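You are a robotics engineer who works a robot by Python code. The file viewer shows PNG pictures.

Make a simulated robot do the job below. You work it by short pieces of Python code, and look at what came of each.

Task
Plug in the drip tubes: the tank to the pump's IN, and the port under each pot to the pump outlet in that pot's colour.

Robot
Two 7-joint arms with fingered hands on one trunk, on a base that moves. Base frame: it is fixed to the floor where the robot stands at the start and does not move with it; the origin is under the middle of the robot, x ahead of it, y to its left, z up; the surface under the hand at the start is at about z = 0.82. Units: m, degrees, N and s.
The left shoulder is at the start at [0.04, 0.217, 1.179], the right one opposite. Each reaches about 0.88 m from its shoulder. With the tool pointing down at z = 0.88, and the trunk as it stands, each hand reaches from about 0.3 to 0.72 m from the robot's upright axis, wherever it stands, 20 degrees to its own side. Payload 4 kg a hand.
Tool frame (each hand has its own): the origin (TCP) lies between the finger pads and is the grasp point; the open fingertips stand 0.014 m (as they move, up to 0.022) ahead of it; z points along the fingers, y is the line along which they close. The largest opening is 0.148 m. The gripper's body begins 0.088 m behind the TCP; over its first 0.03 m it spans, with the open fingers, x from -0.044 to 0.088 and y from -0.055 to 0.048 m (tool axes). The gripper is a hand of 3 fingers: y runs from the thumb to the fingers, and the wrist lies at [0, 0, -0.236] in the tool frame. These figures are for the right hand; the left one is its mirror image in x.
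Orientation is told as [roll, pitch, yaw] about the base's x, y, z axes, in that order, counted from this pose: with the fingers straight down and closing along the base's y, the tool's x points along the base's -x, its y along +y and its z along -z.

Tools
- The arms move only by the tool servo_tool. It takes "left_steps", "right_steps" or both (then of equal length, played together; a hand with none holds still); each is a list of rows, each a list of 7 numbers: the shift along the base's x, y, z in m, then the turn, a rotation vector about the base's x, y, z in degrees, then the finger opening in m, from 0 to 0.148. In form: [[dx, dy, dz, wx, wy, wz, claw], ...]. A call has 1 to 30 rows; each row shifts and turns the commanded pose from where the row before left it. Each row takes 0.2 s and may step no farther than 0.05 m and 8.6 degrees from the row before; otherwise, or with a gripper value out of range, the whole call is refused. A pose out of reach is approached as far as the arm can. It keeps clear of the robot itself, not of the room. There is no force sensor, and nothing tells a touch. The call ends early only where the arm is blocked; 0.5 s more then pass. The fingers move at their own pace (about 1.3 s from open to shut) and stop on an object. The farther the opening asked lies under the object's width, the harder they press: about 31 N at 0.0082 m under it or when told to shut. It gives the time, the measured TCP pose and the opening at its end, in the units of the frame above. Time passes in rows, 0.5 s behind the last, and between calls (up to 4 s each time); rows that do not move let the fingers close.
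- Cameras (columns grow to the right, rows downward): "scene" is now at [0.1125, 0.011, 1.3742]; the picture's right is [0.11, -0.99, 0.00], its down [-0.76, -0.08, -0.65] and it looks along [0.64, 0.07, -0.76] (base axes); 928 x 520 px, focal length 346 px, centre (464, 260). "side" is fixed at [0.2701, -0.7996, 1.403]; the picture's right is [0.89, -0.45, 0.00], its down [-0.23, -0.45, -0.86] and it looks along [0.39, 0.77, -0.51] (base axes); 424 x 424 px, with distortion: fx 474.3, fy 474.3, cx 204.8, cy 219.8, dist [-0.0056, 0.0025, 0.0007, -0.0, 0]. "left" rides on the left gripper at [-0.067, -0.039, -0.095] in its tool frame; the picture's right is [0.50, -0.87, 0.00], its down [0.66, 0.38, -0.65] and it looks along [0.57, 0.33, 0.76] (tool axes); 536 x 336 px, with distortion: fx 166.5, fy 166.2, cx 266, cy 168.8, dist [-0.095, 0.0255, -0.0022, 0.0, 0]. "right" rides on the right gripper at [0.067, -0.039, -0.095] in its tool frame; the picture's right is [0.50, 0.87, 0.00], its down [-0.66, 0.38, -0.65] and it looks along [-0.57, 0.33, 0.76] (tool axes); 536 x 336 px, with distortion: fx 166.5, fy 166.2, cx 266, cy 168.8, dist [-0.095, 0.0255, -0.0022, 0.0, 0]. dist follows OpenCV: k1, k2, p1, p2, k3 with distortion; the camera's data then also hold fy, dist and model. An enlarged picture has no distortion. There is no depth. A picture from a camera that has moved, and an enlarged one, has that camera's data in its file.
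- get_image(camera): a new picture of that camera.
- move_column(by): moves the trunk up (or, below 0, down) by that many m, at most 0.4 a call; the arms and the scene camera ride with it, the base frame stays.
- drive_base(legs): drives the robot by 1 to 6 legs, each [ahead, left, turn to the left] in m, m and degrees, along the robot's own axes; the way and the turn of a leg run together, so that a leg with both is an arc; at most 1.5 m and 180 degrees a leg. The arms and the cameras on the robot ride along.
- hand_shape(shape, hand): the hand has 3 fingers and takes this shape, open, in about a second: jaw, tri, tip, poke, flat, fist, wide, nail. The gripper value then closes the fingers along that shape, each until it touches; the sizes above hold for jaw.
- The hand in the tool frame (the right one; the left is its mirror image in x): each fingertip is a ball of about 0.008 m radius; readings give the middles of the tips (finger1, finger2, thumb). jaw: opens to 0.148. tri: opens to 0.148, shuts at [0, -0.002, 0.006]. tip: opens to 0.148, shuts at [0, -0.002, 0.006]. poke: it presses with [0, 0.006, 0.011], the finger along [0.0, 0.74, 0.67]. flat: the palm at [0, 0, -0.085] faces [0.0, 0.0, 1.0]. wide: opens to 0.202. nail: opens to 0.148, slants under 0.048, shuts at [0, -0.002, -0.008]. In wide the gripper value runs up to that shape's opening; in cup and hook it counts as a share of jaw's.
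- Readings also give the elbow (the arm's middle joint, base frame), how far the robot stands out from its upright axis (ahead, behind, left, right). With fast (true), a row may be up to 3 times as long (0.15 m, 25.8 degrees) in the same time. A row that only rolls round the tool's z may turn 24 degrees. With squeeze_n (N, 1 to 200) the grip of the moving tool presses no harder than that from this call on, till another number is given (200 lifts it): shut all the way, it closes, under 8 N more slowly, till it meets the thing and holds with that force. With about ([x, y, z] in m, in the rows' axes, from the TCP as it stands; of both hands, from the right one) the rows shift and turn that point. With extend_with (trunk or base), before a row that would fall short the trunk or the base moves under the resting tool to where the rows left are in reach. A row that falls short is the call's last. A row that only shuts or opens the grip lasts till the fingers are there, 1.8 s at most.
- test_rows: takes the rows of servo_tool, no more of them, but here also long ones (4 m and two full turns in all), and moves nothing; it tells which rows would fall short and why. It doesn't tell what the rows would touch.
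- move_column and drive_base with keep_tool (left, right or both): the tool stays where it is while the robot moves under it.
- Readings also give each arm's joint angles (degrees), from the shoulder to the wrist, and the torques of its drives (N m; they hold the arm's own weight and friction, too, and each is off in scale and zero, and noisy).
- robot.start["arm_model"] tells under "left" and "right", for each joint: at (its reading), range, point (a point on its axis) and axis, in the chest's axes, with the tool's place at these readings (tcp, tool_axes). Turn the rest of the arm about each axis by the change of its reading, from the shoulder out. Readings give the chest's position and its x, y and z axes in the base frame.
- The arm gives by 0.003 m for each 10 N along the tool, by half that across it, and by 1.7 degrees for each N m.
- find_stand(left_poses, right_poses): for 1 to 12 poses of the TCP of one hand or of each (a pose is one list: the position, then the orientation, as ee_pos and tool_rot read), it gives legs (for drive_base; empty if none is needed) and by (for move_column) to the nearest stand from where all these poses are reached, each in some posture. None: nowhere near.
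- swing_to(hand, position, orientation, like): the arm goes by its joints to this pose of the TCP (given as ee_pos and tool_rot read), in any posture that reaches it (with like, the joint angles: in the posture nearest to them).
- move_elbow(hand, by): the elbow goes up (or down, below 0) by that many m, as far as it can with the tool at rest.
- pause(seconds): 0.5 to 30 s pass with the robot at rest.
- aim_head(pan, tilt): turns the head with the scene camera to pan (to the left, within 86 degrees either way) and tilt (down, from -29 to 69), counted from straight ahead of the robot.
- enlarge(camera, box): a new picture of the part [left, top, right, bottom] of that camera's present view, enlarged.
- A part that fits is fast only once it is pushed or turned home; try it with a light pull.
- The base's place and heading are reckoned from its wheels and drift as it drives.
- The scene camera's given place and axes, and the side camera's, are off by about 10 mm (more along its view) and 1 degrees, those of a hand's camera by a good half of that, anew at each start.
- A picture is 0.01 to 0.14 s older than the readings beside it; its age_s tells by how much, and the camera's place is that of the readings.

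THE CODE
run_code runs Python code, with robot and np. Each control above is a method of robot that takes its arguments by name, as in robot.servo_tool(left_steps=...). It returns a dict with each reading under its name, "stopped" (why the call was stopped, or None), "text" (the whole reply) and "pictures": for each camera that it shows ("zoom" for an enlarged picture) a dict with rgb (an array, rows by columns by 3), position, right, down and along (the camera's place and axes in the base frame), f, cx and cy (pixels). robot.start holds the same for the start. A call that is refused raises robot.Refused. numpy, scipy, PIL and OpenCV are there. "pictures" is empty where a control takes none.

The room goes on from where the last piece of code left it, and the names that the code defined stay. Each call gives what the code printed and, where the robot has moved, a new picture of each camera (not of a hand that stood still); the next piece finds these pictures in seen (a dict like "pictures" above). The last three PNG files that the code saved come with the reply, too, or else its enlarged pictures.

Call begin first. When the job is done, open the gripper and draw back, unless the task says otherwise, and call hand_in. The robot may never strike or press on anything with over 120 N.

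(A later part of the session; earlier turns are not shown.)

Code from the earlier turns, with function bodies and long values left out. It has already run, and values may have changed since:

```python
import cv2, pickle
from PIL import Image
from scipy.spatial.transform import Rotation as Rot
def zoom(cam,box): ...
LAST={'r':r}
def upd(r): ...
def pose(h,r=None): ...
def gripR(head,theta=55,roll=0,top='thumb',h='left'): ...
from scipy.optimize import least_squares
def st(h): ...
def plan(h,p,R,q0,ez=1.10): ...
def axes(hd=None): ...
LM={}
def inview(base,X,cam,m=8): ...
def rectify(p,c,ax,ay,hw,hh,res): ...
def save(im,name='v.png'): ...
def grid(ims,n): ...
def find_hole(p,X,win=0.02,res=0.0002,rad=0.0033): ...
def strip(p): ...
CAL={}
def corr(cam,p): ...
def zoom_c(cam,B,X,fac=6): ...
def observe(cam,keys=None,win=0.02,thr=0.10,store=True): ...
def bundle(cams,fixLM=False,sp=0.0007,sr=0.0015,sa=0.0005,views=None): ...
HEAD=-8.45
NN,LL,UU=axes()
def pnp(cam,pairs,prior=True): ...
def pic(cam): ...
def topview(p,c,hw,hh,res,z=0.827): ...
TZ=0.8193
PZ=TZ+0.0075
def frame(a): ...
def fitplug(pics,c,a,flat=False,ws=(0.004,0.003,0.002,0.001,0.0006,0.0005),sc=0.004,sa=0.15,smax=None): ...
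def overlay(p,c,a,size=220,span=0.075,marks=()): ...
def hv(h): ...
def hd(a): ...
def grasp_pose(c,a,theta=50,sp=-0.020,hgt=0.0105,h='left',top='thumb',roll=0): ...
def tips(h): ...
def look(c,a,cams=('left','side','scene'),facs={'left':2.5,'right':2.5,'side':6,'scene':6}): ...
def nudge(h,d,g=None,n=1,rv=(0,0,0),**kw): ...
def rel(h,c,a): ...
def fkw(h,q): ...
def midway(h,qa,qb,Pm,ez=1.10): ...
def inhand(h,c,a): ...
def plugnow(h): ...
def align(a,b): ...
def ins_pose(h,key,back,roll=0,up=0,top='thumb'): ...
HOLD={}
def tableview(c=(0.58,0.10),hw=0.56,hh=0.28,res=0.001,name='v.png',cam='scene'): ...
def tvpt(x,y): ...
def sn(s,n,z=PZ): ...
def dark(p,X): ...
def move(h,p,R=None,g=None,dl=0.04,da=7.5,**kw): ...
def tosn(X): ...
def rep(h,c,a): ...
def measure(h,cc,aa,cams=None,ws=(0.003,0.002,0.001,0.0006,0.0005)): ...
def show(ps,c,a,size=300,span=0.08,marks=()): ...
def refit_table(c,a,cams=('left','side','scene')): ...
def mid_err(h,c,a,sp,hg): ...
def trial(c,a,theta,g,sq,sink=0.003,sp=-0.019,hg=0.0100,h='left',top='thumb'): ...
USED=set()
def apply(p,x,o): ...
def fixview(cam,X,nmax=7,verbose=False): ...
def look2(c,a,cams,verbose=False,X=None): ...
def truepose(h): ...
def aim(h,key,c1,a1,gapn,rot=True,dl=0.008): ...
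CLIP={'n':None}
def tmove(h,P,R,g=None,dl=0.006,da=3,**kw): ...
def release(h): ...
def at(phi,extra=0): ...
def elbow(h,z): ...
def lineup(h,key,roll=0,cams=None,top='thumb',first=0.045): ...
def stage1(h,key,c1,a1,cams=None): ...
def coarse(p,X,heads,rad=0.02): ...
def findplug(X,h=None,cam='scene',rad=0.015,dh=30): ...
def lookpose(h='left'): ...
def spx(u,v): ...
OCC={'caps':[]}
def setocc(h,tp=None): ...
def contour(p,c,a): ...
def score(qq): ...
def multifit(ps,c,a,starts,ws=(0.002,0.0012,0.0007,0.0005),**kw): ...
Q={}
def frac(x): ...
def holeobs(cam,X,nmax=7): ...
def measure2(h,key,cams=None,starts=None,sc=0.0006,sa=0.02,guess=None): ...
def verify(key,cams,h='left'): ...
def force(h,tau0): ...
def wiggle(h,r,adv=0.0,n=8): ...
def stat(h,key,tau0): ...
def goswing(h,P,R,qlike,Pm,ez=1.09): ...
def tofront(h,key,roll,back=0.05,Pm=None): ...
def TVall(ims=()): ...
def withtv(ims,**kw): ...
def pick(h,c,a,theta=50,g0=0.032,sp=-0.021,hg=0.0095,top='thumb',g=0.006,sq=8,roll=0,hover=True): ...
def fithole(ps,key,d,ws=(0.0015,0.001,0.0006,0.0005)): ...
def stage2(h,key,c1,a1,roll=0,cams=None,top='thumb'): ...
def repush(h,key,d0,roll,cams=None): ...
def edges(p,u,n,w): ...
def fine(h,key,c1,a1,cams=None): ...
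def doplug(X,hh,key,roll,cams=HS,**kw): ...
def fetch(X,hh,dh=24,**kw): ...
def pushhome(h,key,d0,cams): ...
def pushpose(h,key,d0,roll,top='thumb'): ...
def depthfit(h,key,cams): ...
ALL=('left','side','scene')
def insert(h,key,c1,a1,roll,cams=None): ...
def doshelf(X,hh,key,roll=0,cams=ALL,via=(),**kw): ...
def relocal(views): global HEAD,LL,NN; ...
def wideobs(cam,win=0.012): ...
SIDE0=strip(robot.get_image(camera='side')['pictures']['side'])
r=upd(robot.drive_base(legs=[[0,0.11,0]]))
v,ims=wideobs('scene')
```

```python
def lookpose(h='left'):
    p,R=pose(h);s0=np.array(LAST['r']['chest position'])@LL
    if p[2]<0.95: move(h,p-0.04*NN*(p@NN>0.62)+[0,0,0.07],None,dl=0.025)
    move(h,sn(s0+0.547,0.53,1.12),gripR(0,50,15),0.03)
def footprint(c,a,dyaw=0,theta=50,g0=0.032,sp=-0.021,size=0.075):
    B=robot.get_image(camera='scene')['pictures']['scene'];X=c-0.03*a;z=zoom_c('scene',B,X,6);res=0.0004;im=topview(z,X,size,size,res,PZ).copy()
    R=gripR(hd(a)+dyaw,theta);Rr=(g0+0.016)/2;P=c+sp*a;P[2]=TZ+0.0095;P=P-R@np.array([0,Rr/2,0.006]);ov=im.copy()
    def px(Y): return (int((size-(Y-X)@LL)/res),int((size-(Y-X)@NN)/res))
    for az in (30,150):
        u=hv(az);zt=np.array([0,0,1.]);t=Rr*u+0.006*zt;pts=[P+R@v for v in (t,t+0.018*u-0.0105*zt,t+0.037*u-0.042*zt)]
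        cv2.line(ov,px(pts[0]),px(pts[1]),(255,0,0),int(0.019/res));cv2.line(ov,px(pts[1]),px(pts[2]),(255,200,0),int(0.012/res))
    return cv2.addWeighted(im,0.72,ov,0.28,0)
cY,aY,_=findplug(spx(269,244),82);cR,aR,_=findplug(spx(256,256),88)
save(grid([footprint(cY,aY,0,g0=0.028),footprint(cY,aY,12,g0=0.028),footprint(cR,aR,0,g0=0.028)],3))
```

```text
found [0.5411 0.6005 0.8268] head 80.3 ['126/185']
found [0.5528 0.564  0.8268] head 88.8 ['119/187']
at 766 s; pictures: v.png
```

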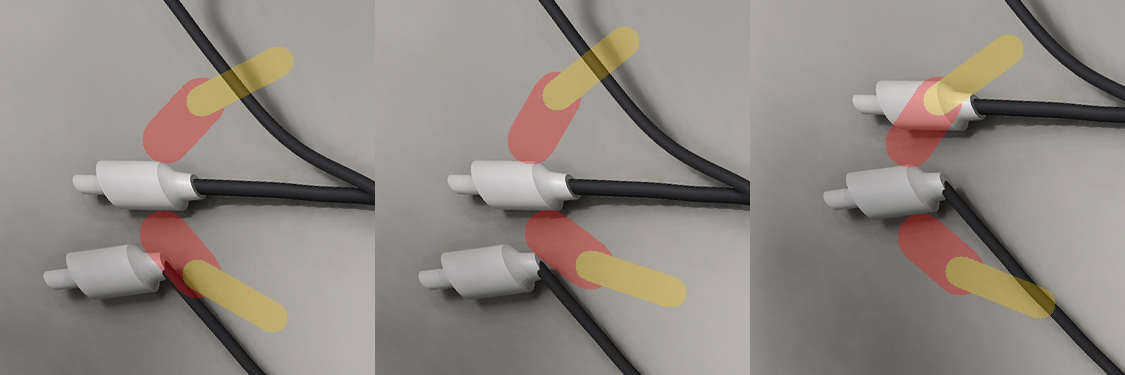

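```python
def pick(h,c,a,theta=50,g0=0.032,sp=-0.021,hg=0.0095,top='thumb',g=0.006,sq=8,roll=0,hover=True,dyaw=0):
    CLIP['n']=None;ah=hv(hd(a)+dyaw)
    P,R=grasp_pose(c+(sp+0.002)*a,ah,theta=theta,sp=0,hgt=hg+0.002,h=h,top=top,roll=roll)
    if hover: move(h,P+[0,0,0.045]-0.01*a,R,g0)
    move(h,P+[0,0,0.012],R,g0,dl=0.012);e1=mid_err(h,c,a,sp,hg+0.012)
    nudge(h,[0,0,-0.005]+0.5*e1,n=2);tau0=np.array(LAST['r'][h+'_joint torques'])
    e=mid_err(h,c,a,sp,hg);e0=np.array([0,0,-0.007])+0.5*e1
    nudge(h,0.5*(e+e0)+[0,0,-0.0015],n=3);print('down',rel(h,c,a),force(h,tau0))
    nudge(h,[0,0,0],g=min(0.025,g0-0.003),squeeze_n=sq)
    nudge(h,[0,0,-0.0035+0.0015*(0.032-g0)/0.007],n=2)
    nudge(h,[0,0,-0.0005],g=g,n=2);nudge(h,[0,0,0],n=3);print('shut',rel(h,c,a),LAST['r'][h+'_finger_gap'],force(h,tau0))
    at_=R.T@(a*np.cos(0.04)-UU*np.sin(0.04));HOLD[h]=(np.array([0,0.0095,0.0055])+(-sp+0.001)*at_,at_)
    nudge(h,[0,0,0.012]-0.002*a,n=4);nudge(h,[0,0,0.035]-0.004*a,n=4)
    cc,aa=plugnow(h);setocc(h);ps=look(cc,aa,(h,'side'));c2,a2,qq=multifit(ps,cc,aa,[(0,0,0),(3,-2,0),(-3,0,0)],sc=0.001,sa=0.05)
    gp=LAST['r'][h+'_finger_gap'];ft=np.array(LAST['r'][h+'_fingertips']);w=abs(ft[0,0]-ft[1,0])
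    print('held',qq,np.round(np.array(inhand(h,c2,a2)[0])*1e3,1),rel(h,c2,a2),gp,'width %.1f'%(w*1e3))
    if dyaw and frac(qq[0])>0.5: HOLD[h]=(HOLD[h][0],inhand(h,c2,a2)[1])
    ims=show(ps,c2,a2,240,0.07)
    if w<0.021 or frac(qq[0])<0.3: save(grid(ims,2));raise RuntimeError('not held?')
    return ims
ims=fetch(cY-0.011*aY,80,dyaw=9,sp=-0.019,g0=0.028);save(grid(ims,3))
p,R=pose('left');move('left',p+[0,0,0.07]+0.03*NN,R)
c1,a1,im2=tofront('left','Syellow',0);save(grid(ims+im2,6))
```

```text
found [0.541  0.6004 0.8268] head 80.3 ['124/185']
left [0.6694, 0.4292, 0.9609] [-50.1, 0.1, 170.5] gap 0.0309 q [96.0, 40.6, -107.4, 83.2, 112.2, -141.2, 2.2] elb [0.4342, 0.4366, 1.1724] chest [0.0475, 0.0551, 1.1506]
down [[-22.4, 16.9, 0.6], [-18.2, -20.1, 1.0], [1.4, 1.9, 25.2]] [ 0.2  0.4 -2.6]
shut [[-17.8, 10.8, 3.6], [-13.2, -14.1, 3.1], [-8.7, -0.8, 14.2]] 0.0096 [-1.2  0.1 -0. ]
held ['51/114', '7/35'] [ 2.4 -5.8 22.3] [[-20.9, 12.9, 2.6], [-16.9, -12.1, 2.2], [-12.4, 1.0, 13.5]] 0.0095 width 25.3
left [0.8087, 0.3593, 0.967] [-52.2, 0.3, 90.5] gap 0.0055 q [85.6, 54.7, -89.5, 85.5, 62.1, -58.0, -108.3] elb [0.3874, 0.5116, 1.1344] chest [0.0461, 0.0557, 1.15]
tip n,l,u [-39.7  -3.1   4. ] yaw,pitch [-2.4  2.3] ['10/68', '23/99', '0/51'] slip 2.9mm 3.4deg gap 0.0055 fix [-0.  -0.7  0.7] 1 own 0.01
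[[-17.2, 10.8, 1.1], [-12.8, -7.4, 2.0], [-4.9, 4.1, 14.4]]
at 787 s; pictures: scene, left, side, v.png
```

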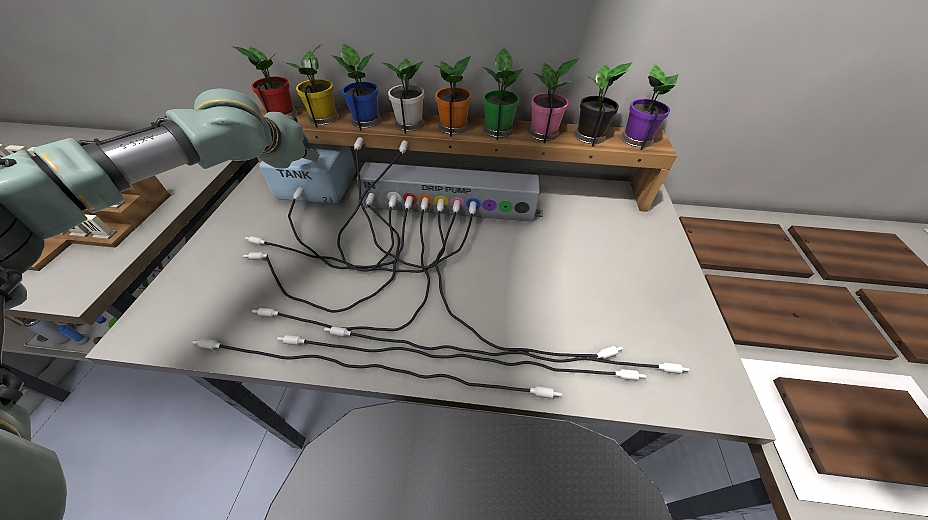

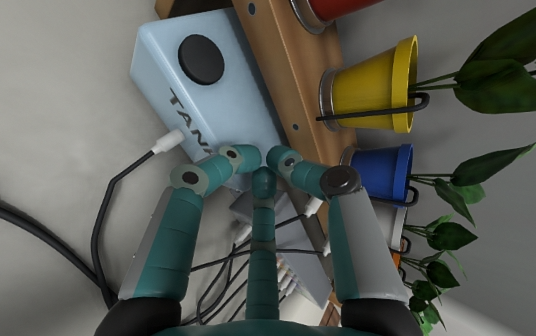

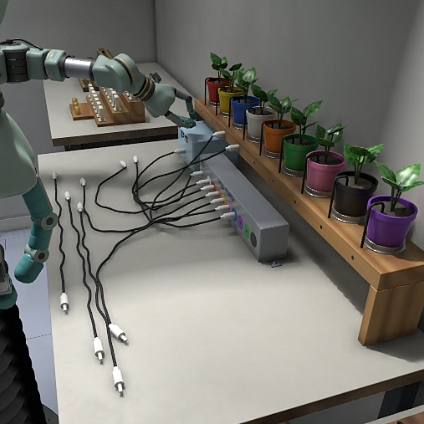

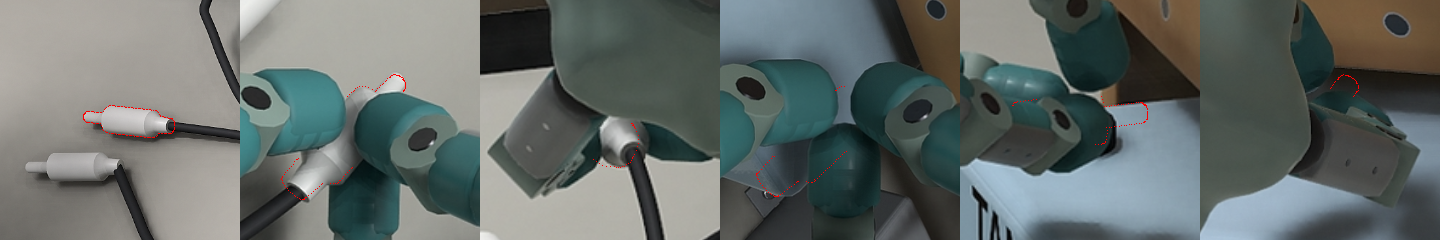

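```python
p,R=pose('left');move('left',p-0.06*NN+0.03*UU,R);lookpose()
z1=zoom('scene',[325,190,505,291]);Image.fromarray(z1['rgb']).save('a.png')
z3=zoom('side',[115,160,215,245]);Image.fromarray(cv2.resize(z3['rgb'],None,fx=2,fy=2,interpolation=cv2.INTER_CUBIC)).save('b.png')
```

```text
at 790 s; pictures: scene, left, side, a.png, b.png
```

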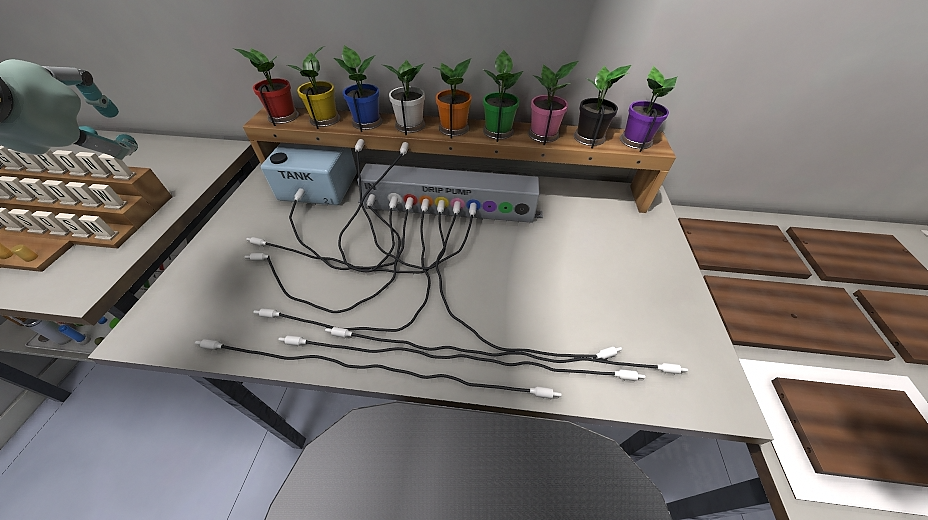

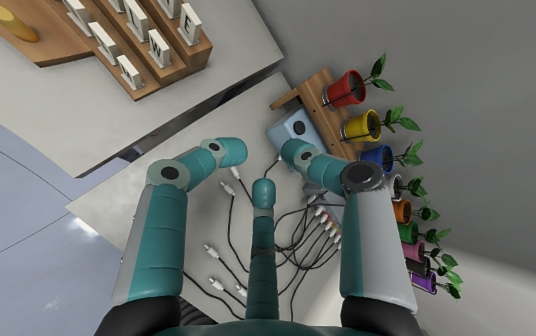

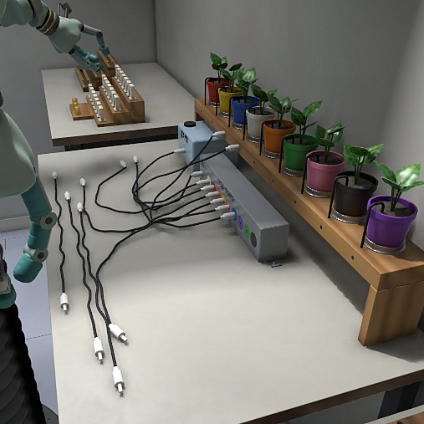

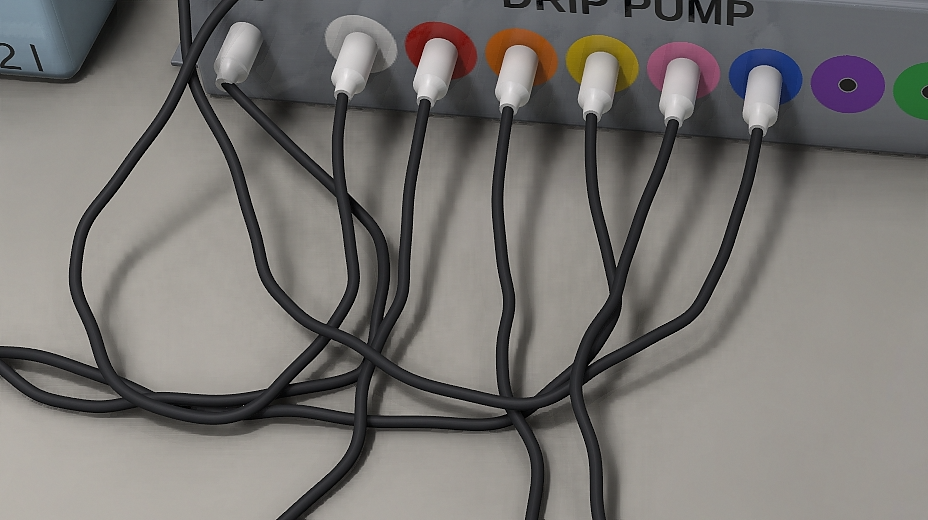

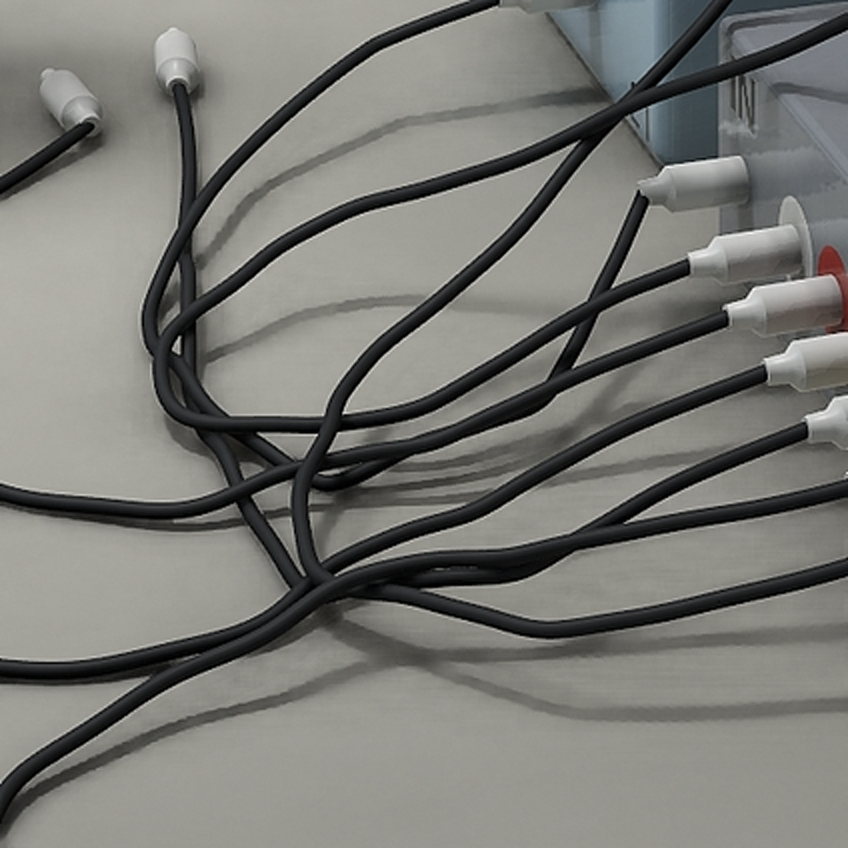

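```python
def width(h='left'):
    ft=np.array(LAST['r'][h+'_fingertips']);return round(abs(ft[0,0]-ft[1,0])*1e3,1)
def carry(h,P,R,dl=0.012,da=3):
    p0,Ra=pose(h);n=int(np.ceil(max(np.linalg.norm(P-p0)/0.06,np.degrees(Rot.from_matrix(R@Ra.T).magnitude())/30)));rv=Rot.from_matrix(R@Ra.T).as_rotvec();ws=[]
    for i in range(1,n+1):
        move(h,p0+(P-p0)*i/n,Rot.from_rotvec(rv*i/n).as_matrix()@Ra,dl=dl,da=da);ws.append(width(h))
        if ws[-1]<21: print(ws,tosn(pose(h)[0]));raise RuntimeError('lost')
    print('widths',ws)
ims=fetch(spx(256,257),88,g=0.003,sq=10,sp=-0.020);save(grid(ims,3))
carry('left',sn(0.585,0.62,0.93),gripR(45,51,0))
Pi,Ri=ins_pose('left','Sred',0.07,roll=15,up=0.02);carry('left',Pi,Ri)
c1,a1,im2=tofront('left','Sred',15);save(grid(ims+im2,6))
```

```text
found [0.553  0.5638 0.8268] head 88.7 ['127/185']
left [0.6387, 0.4459, 0.9611] [-50.2, -0.1, 178.8] gap 0.0314 q [98.0, 42.6, -109.5, 84.7, 124.5, -149.9, 15.7] elb [0.4266, 0.4477, 1.176] chest [0.0471, 0.0549, 1.1439]
down [[-19.8, 19.8, 1.0], [-20.0, -21.0, 2.7], [3.0, 0.4, 29.2]] [-2.1 -0.3 -0.5]
shut [[-15.7, 12.8, 3.0], [-15.0, -10.5, 5.9], [-10.7, 0.7, 13.5]] 0.0105 [-2.2  0.3 -1.8]
held ['67/112', '11/37'] [ 1. -5. 24.] [[-21.3, 12.2, 4.4], [-19.3, -10.9, 5.7], [-18.7, -0.5, 12.5]] 0.0097 width 23.2
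widths [np.float64(21.7), np.float64(21.7)]
widths [np.float64(21.7), np.float64(21.7), np.float64(21.7)]
left [0.8226, 0.4557, 0.9685] [-52.3, -14.9, 81.5] gap 0.009 q [88.5, 59.4, -95.3, 75.2, 66.5, -44.3, -141.0] elb [0.3645, 0.5335, 1.1414] chest [0.0462, 0.0561, 1.1482]
tip n,l,u [-33.8   0.4   5.6] yaw,pitch [-0.2  7.7] ['80/113', '80/111', '54/60'] slip 5.0mm 7.7deg gap 0.009 fix [-1.   1.2  3.2] 1 own 0.18
[[-20.3, 8.2, 11.8], [-19.6, -12.8, 6.0], [-16.7, -4.7, 15.0]]
at 819 s; pictures: scene, left, side, v.png
```

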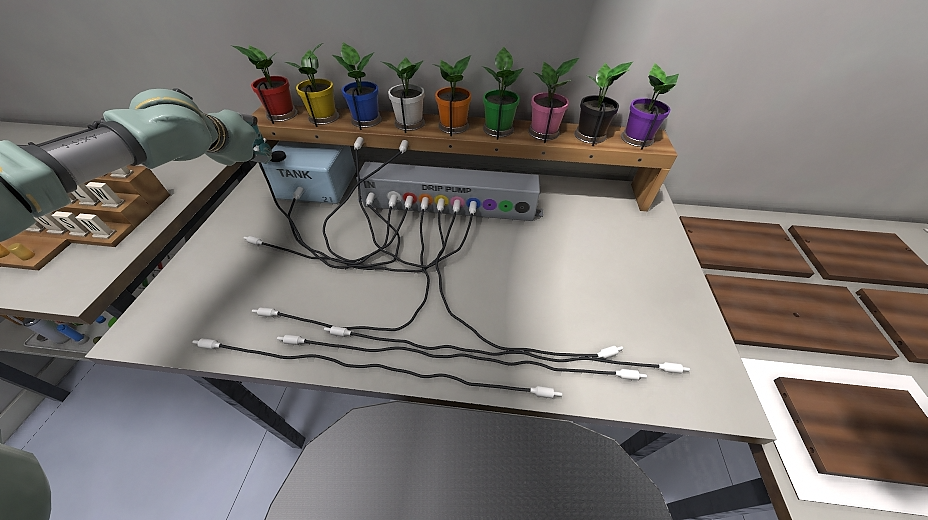

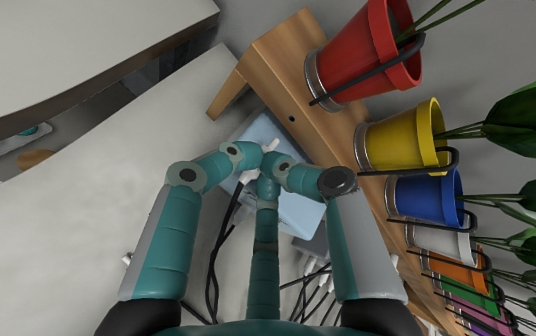

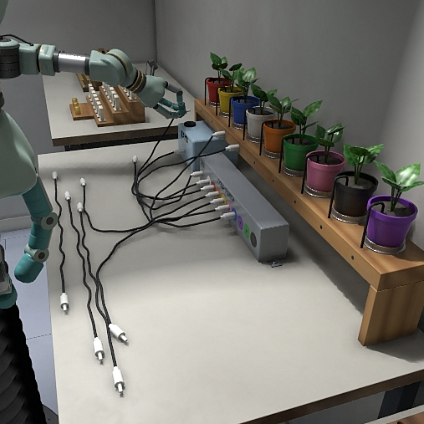

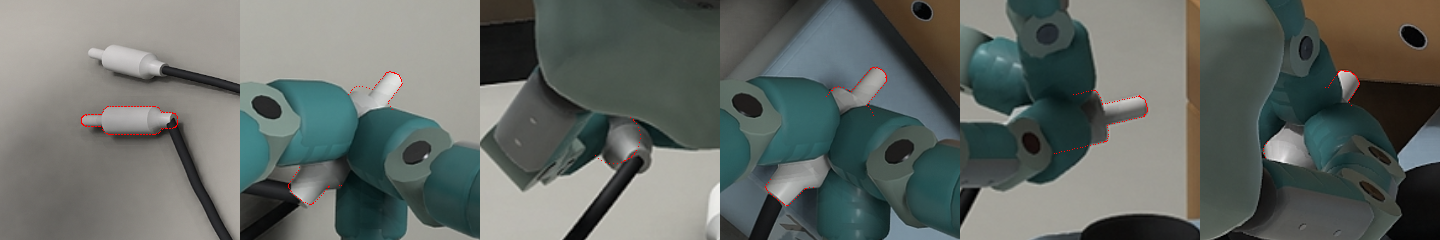

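```python
d,im3=insert('left','Sred',c1,a1,15,ALL)
lookpose();TVall(im3)
```

```text
tip n,l,u [-3.1  0.1 -0.8] yaw,pitch [-0.2  0.9] ['93/113', '64/111', '34/46'] slip 0.6mm 0.9deg gap 0.009 fix [-0.4  0.3  1.9] 1 own 0.08
tip n,l,u [-3.3  0.2 -0.4] yaw,pitch [0.3 0.8] ['99/119', '63/106', '31/40'] slip 2.0mm 0.9deg gap 0.009 fix [-0.   0.   2.4] 1 own 0.06
tip n,l,u [ 9.1 -0.4 -1.3] yaw,pitch [-0.1  0.9] ['10/62', '7/48', '0/0'] slip 0.5mm 0.4deg gap 0.0091 fix [ 0.4 -0.2 -0. ] 0  0.00
want depth 9.5
tip n,l,u [ 4.4 -0.7  0.4] yaw,pitch [2.2 4. ] ['32/96', '7/50', '9/9'] slip 5.0mm 4.6deg gap 0.0091 fix [ 0.3 -1.4  0.2] 0  0.00
Traceback (most recent call last):
  File "code97", line 2, in <module>
    d,im3=insert('left','Sred',c1,a1,15,ALL)
          ~~~~~~^^^^^^^^^^^^^^^^^^^^^^^^^^^^
  File "code90", line 8, in insert
    save(grid(ims+im2,3));LAST['ca']=(c1,a1);raise RuntimeError('stage 1 doubtful')
                                             ^^^^^^^^^^^^^^^^^^^^^^^^^^^^^^^^^^^^^^
RuntimeError: stage 1 doubtful
at 824 s; pictures: scene, left, side, v.png
```

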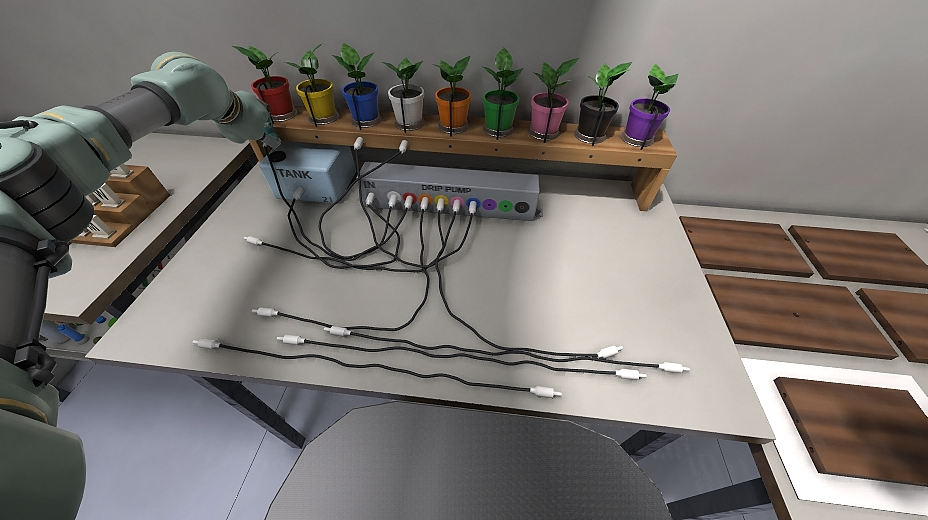

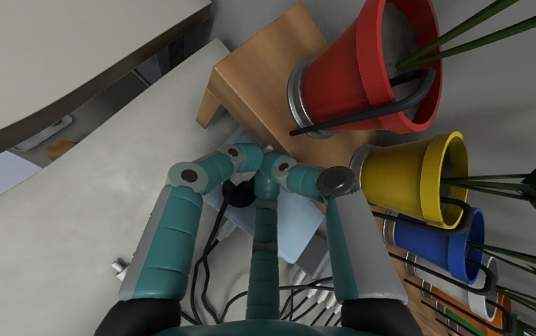

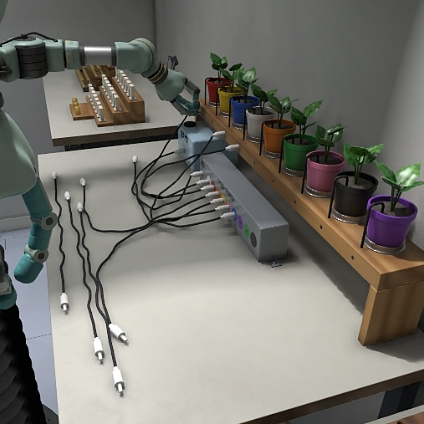

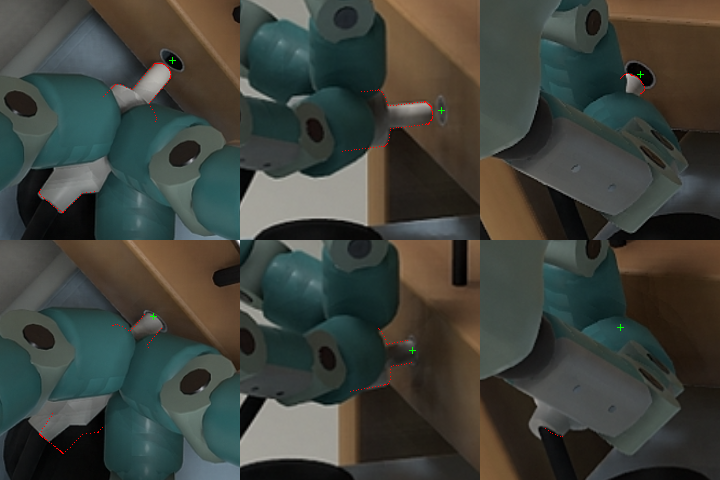

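```python
def tilt(p,y=0): 
    a=NN+np.tan(np.radians(p))*UU+np.tan(np.radians(y))*LL;return a/np.linalg.norm(a)
a_=tilt(10);c1,a1,ps=measure2('left','Sred',ALL,guess=(LM['Sred']-0.0098*a_,a_),starts=[(0,0,0),(-2,0,0),(2,0,0),(0,-1,5),(0,1,-5)]);rep('left',c1,a1)
save(grid(show(ps,c1,a1,400,0.07,[LM['Sred']]),3))
```

```text
tip n,l,u [ 4.4 -0.9  0.6] yaw,pitch [-3.4  7.9] ['66/85', '13/52', '11/25'] slip 0.5mm 4.0deg gap 0.0091 fix [ 0.4 -0.5  0.7] 0  0.00
[[-15.0, 6.4, 14.0], [-14.1, -13.2, 10.8], [-10.0, -5.9, 18.4]] [[-10.3, 3.9, 4.5], [9.4, 1.8, 3.7], [0.4, -4.5, 1.5]] 0.0091 [18.34, -2.09, 4.43, -1.45]
at 824 s; pictures: v.png
```

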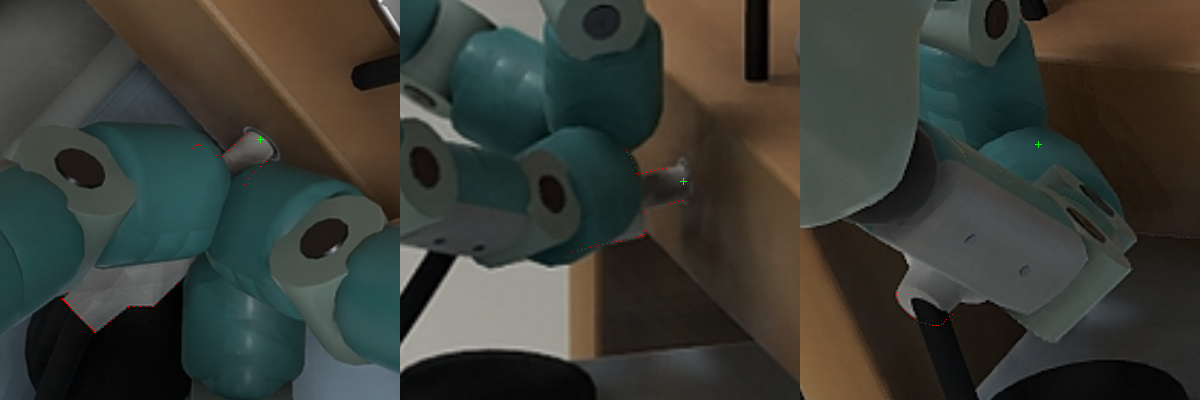

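```python
nudge('left',[0,0,0.0015],g=0.030)
nudge('left',-0.004*NN)
c1,a1,ps=measure2('left','Sred',ALL,guess=(c1,a1),starts=[(0,0,0),(0,-1,3)]);rep('left',c1,a1);ims=show(ps,c1,a1,300,0.07,[LM['Sred']])
t=c1+0.0138*a1-LM['Sred']
if t@NN>0.003 and np.hypot(t@LL,t[2])<0.002 and frac(Q['qq'][0])>0.45:
    R=gripR(HEAD,60,10);tmove('left',LM['Sred']+(t@NN-0.0138-0.018)*NN-0.001*UU-R@np.array([0,0,0.005]),R,dl=0.004);rep('left',c1,a1)
    nudge('left',[0,0,0],g=0.004,squeeze_n=6);nudge('left',[0,0,0],n=3)
    c1,a1,ps=measure2('left','Sred',ALL,guess=(LM['Sred']+(t@NN-0.0138)*NN,NN),starts=[(0,0,0),(0,-1,4),(2,0,0)]);rep('left',c1,a1);ims+=show(ps,c1,a1,300,0.07,[LM['Sred']])
save(grid(ims,3))
```

```text
tip n,l,u [ 4.8  0.4 -0.1] yaw,pitch [-2.4  6.2] ['137/138', '52/65', '19/24'] slip 3.1mm 2.0deg gap 0.0305 fix [0.2 1.2 2.9] 1  0.07
[[-23.5, 16.3, 13.9], [-23.5, -21.9, 4.5], [2.6, -9.1, 30.5]] [[-19.3, 12.2, 6.1], [20.0, 11.1, 6.2], [0.4, -22.5, 4.3]] 0.0305 [18.42, -0.69, 4.85, -1.45]
[[-26.1, 17.4, -7.6], [-24.7, -20.2, -11.9], [-4.3, -6.7, 19.0]] [[-19.3, 12.2, 6.1], [18.5, 9.9, 5.2], [0.2, -25.0, 5.2]] 0.0305 [15.38, 0.97, 4.73, -1.25]
tip n,l,u [ 4.7  0.2 -0. ] yaw,pitch [-0.7  5. ] ['70/89', '57/100', '49/76'] slip 2.1mm 5.0deg gap 0.0155 fix [0.5 0.6 0.8] 1  0.05
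[[-22.3, 10.5, -6.6], [-21.6, -11.8, -7.7], [-8.2, -5.4, 12.2]] [[-12.3, 8.6, 6.0], [9.9, 5.8, 5.1], [0.0, -17.0, 5.6]] 0.0155 [15.0, 1.47, 4.5, -1.44]
at 829 s; pictures: scene, left, side, v.png
```

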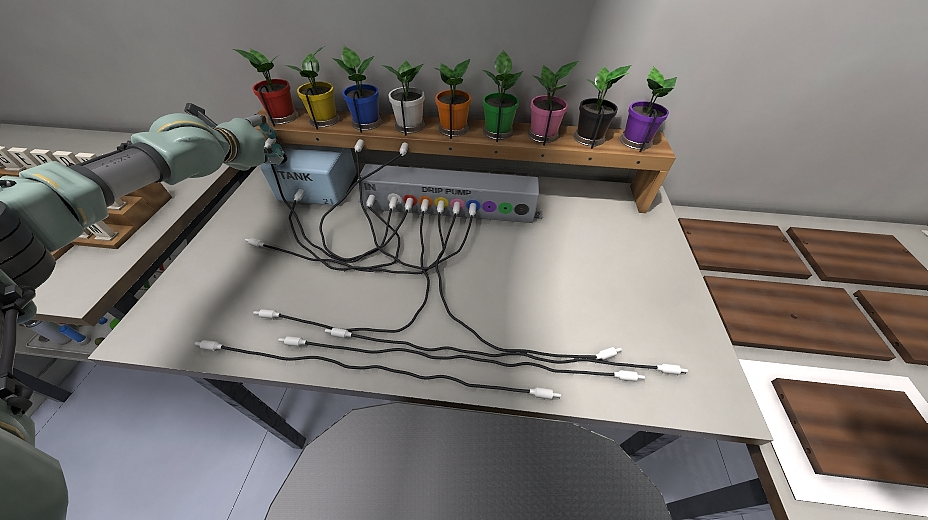

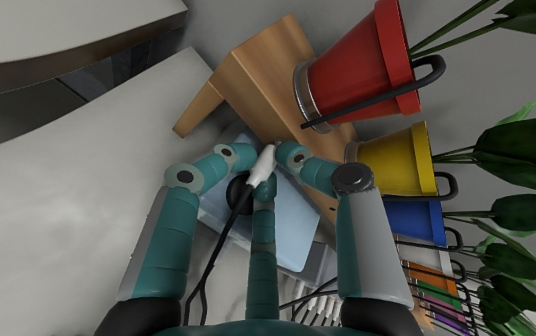

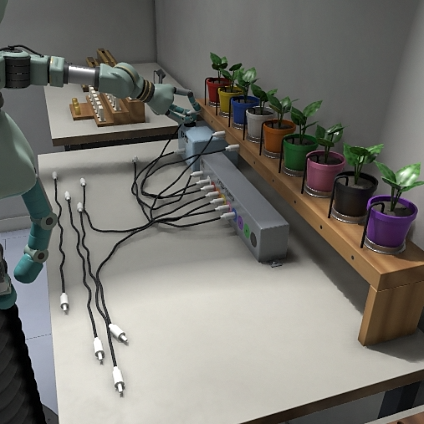

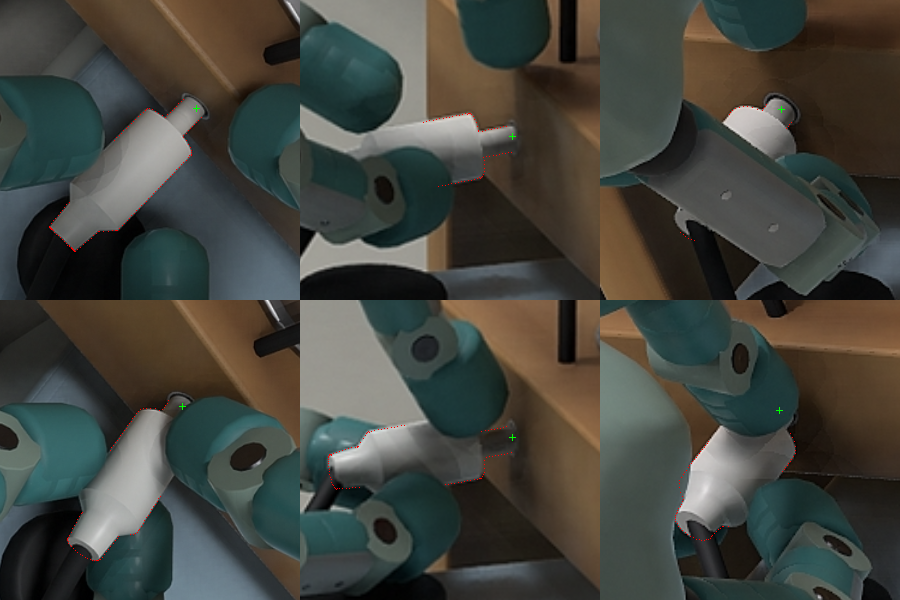

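```python
nudge('left',0.002*UU+0.001*NN,n=2);wiggle('left',0.001,0.005)
c1,a1,ps=measure2('left','Sred',ALL,guess=(LM['Sred']-0.0045*NN,NN),starts=[(0,0,0),(-2,0,0),(-4,0,2)]);rep('left',c1,a1);ims=show(ps,c1,a1,240,0.07,[LM['Sred']]);save(grid(ims,3))
t=c1+0.0138*a1-LM['Sred']
if t@NN>0.007:
    d,im3=stage2('left','Sred',c1,a1,12,ALL)
    lookpose();TVall(im3)
```

```text
tip n,l,u [ 5.2  0.3 -0.1] yaw,pitch [-1.   3.3] ['77/91', '64/101', '55/85'] slip 4.7mm 3.5deg gap 0.0164 fix [ 0.5 -0.4 -0.8] 1  0.09
[[-17.9, 10.4, -5.8], [-16.5, -13.3, -7.5], [-4.4, -5.7, 13.1]] [[-12.3, 8.6, 6.0], [11.4, 5.8, 5.7], [0.3, -16.7, 5.5]] 0.0164 [16.9, -0.41, 5.11, -2.44]
at 832 s; pictures: scene, left, side, v.png
```

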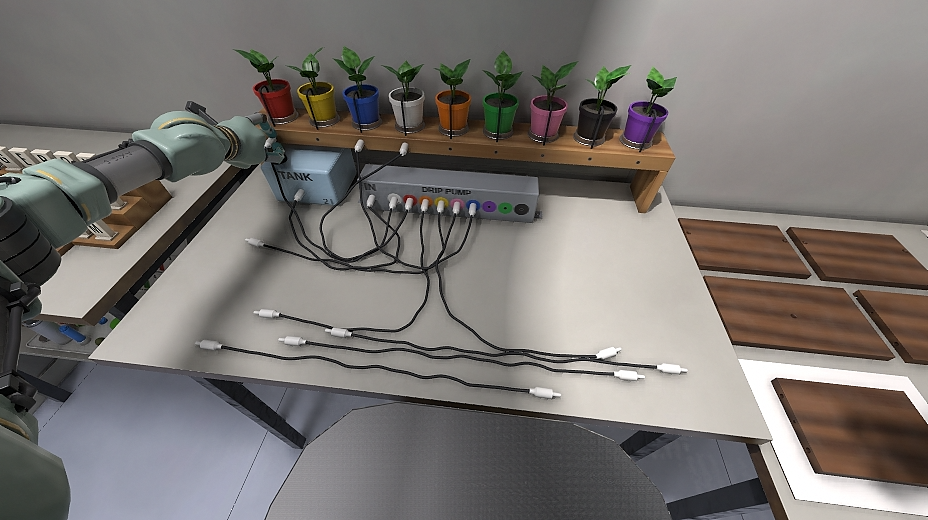

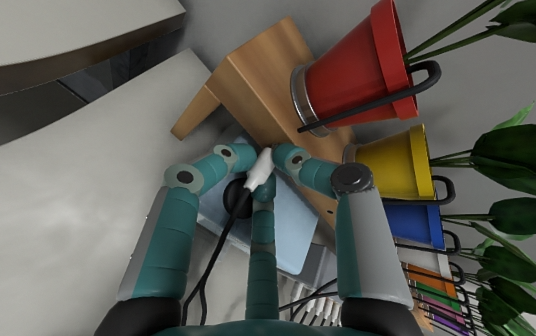

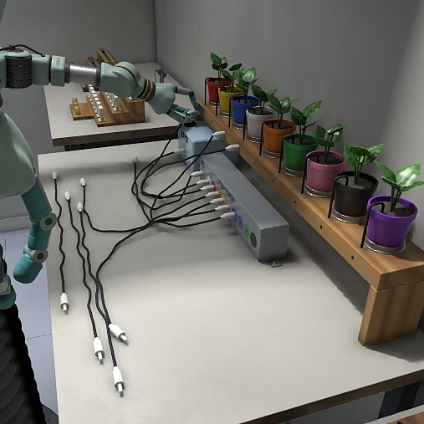

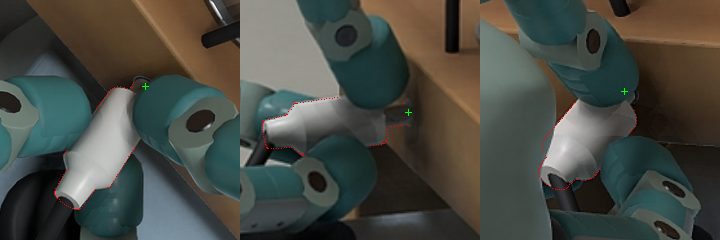

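```python
import inspect
ims=[robot.get_image(camera=c)['pictures'][c]['rgb'] for c in ('scene','side','left')]
save(grid(ims,3))
```

```text
at 832 s; pictures: none, as the robot has not moved
```

```python
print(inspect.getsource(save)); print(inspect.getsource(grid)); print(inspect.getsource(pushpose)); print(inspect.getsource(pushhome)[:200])
st('left')
c1,a1,ps=measure2('left','Sred',ALL)
print(rel('left',c1,a1))
save(grid(show(ps,c1,a1,330,0.07,[LM['Sred']]),3))
```

```text
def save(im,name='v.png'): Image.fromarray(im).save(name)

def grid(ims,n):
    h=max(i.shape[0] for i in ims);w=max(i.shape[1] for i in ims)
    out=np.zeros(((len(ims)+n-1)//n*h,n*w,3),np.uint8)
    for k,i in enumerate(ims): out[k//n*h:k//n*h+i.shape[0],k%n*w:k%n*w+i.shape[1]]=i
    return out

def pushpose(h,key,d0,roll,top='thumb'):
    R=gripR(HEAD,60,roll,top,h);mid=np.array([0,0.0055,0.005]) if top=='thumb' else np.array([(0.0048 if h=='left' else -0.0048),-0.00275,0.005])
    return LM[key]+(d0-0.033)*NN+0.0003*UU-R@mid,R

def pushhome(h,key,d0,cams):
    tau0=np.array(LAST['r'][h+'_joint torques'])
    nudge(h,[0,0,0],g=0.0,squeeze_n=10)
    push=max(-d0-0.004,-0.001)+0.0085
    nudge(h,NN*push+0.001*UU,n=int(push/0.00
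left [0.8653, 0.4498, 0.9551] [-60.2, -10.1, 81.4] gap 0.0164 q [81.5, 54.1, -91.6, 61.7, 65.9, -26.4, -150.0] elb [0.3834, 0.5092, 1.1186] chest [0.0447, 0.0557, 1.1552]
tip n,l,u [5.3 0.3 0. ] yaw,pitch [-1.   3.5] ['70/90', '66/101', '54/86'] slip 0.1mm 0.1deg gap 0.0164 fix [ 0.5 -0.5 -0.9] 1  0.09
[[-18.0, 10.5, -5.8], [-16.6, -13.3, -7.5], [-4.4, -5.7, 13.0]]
at 832 s; pictures: v.png
```

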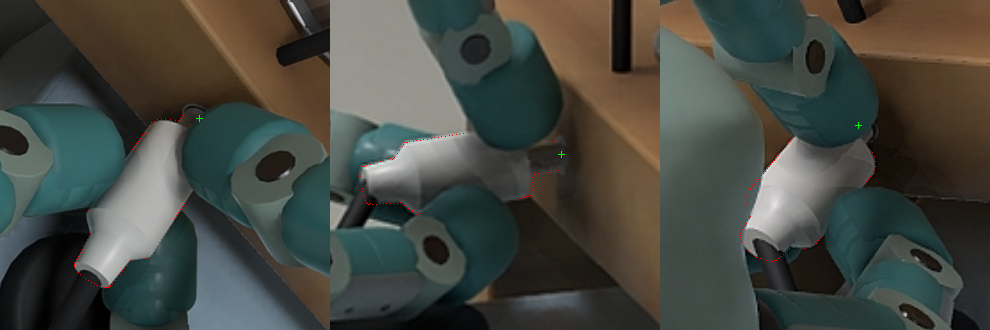

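```python
d,ims=stage2('left','Sred',c1,a1,12,ALL)
save(grid(ims,3))
```

```text
tip n,l,u [ 6.5 -0.4  0. ] yaw,pitch [-1.6  4.1] ['74/104', '55/114', '66/105'] slip 2.4mm 4.4deg gap 0.0242 fix [-0.4  0.7  0.6] 1  0.07
shoulder -0.66 [0.6 3.1] ['46/61', '36/45'] [[-28.7, 11.6, 4.0], [-29.6, -11.4, 0.1], [-22.8, -2.9, 14.3]] 0.0086 F [16.5  0.7 -2.8] [11.9  0.8 -2.8]
shoulder 0.15 [0.6 2.3] ['49/62', '33/45'] [[-29.4, 10.7, 3.8], [-30.1, -12.2, -0.2], [-23.7, -3.8, 14.2]] 0.0089 F [16.5  0.7 -2.8] [14.9  1.5 -3. ]
pull [ 2.2 -0.9 -1.3]
VERIFY Sred shoulder n,l,u mm [ 0.38 -0.11 -0.23] yaw,pitch [1.9 0.7] ['115/140', '104/106']
at 847 s; pictures: scene, left, side, v.png
```

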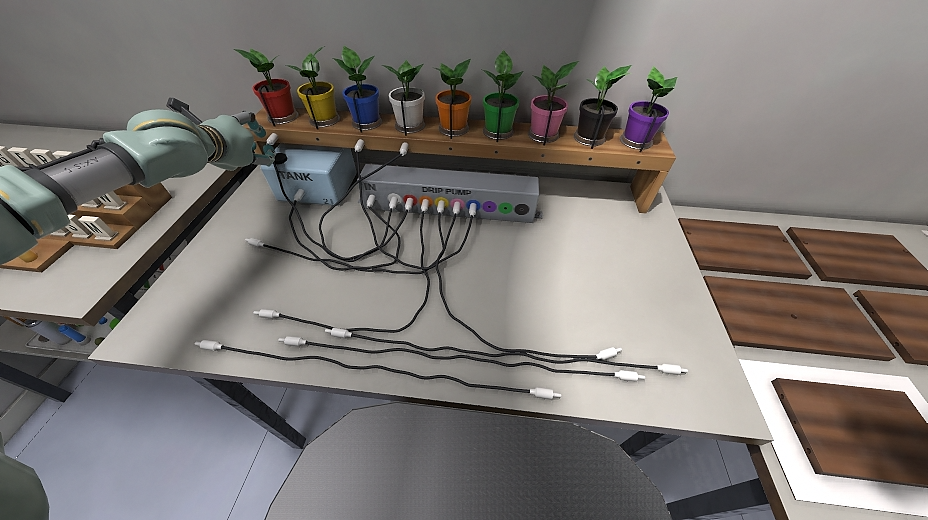

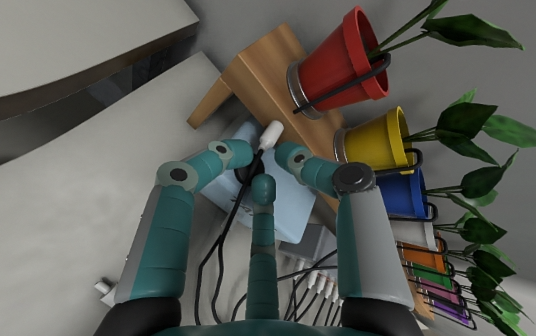

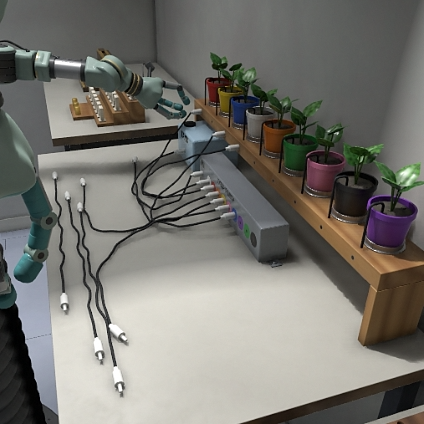

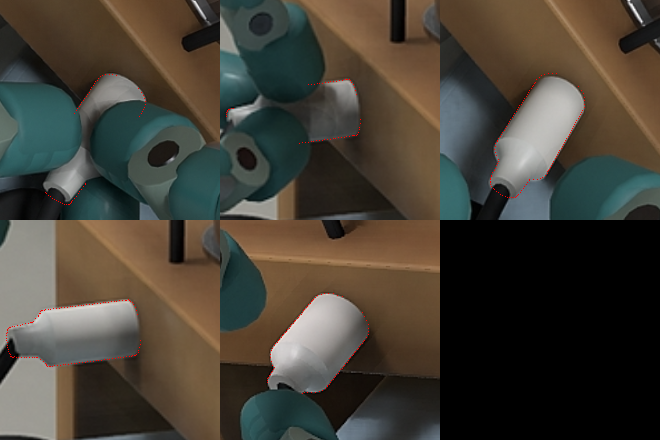

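```python
lookpose()
p=robot.enlarge(camera='scene',box=[225,130,505,350])['pictures']['zoom']
save(p['rgb'],'a.png')
TVall([])
```

```text
at 849 s; pictures: scene, left, side, a.png, v.png
```

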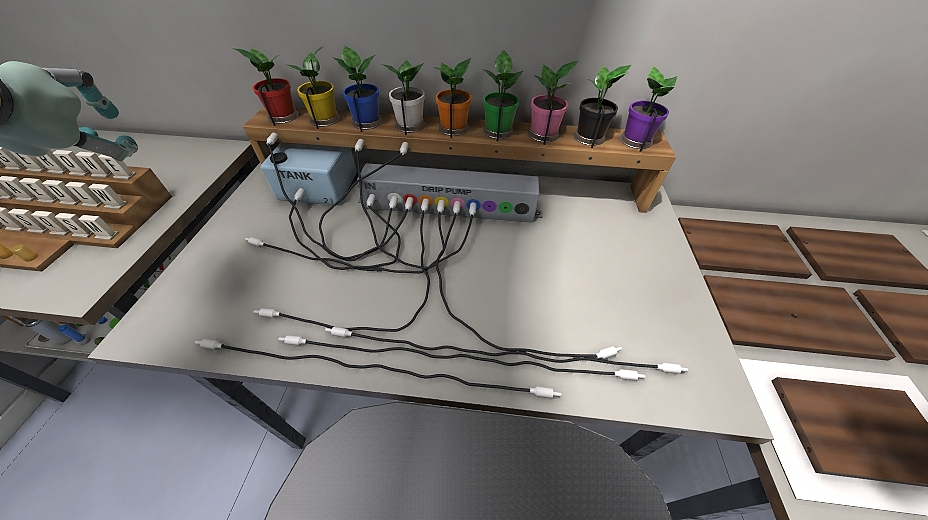

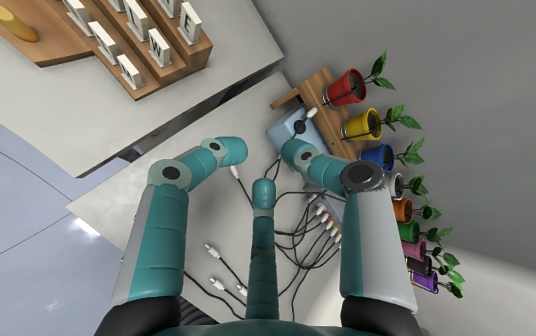

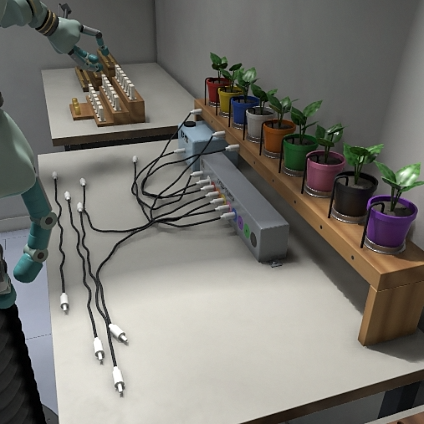

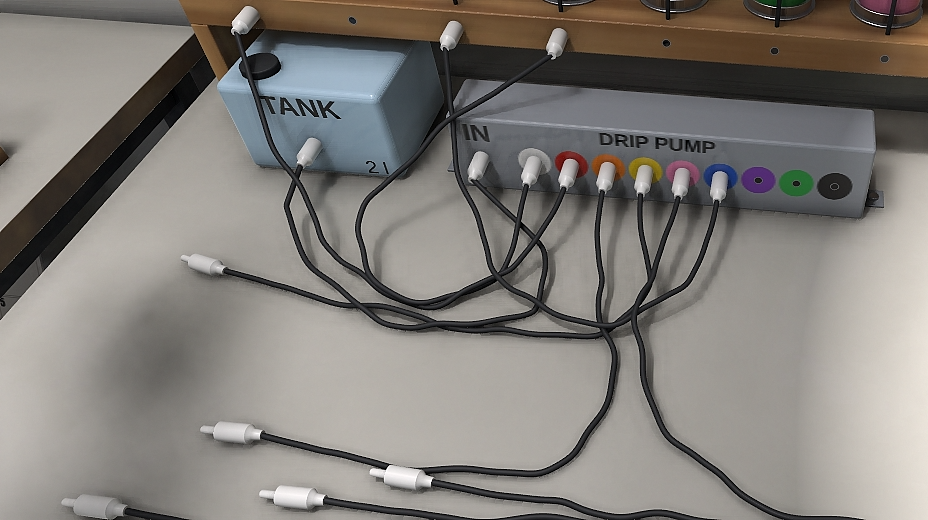

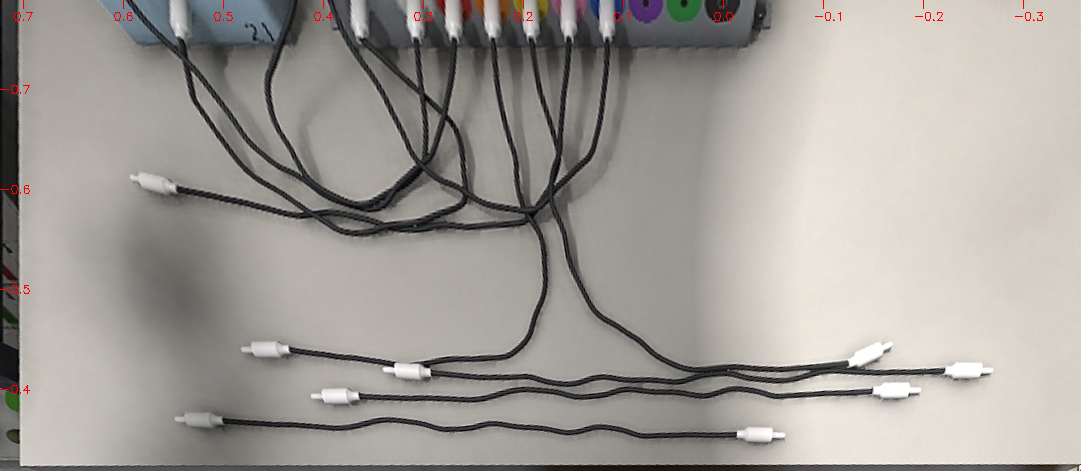

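```python
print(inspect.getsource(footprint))
OCC['caps']=[]
c,a,ims=findplug(spx(254,242),70,dh=24)
r=footprint(c,a,0,50,0.032)
print(type(r))
save(grid(ims+([r] if isinstance(r,np.ndarray) else []),2))
```

```text
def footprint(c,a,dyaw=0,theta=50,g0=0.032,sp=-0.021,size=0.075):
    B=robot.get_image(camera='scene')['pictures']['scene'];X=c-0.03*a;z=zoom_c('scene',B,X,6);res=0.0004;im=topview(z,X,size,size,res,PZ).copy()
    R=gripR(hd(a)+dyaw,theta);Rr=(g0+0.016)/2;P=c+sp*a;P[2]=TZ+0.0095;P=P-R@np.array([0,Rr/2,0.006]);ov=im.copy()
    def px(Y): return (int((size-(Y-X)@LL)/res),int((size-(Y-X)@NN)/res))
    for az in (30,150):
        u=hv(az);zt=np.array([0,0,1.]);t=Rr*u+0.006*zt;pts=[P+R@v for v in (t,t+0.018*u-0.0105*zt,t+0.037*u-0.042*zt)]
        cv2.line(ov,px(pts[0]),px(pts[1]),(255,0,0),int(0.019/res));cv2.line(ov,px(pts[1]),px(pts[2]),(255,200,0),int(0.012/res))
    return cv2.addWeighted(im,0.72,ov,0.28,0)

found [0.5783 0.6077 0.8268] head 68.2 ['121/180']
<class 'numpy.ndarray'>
at 849 s; pictures: v.png
```

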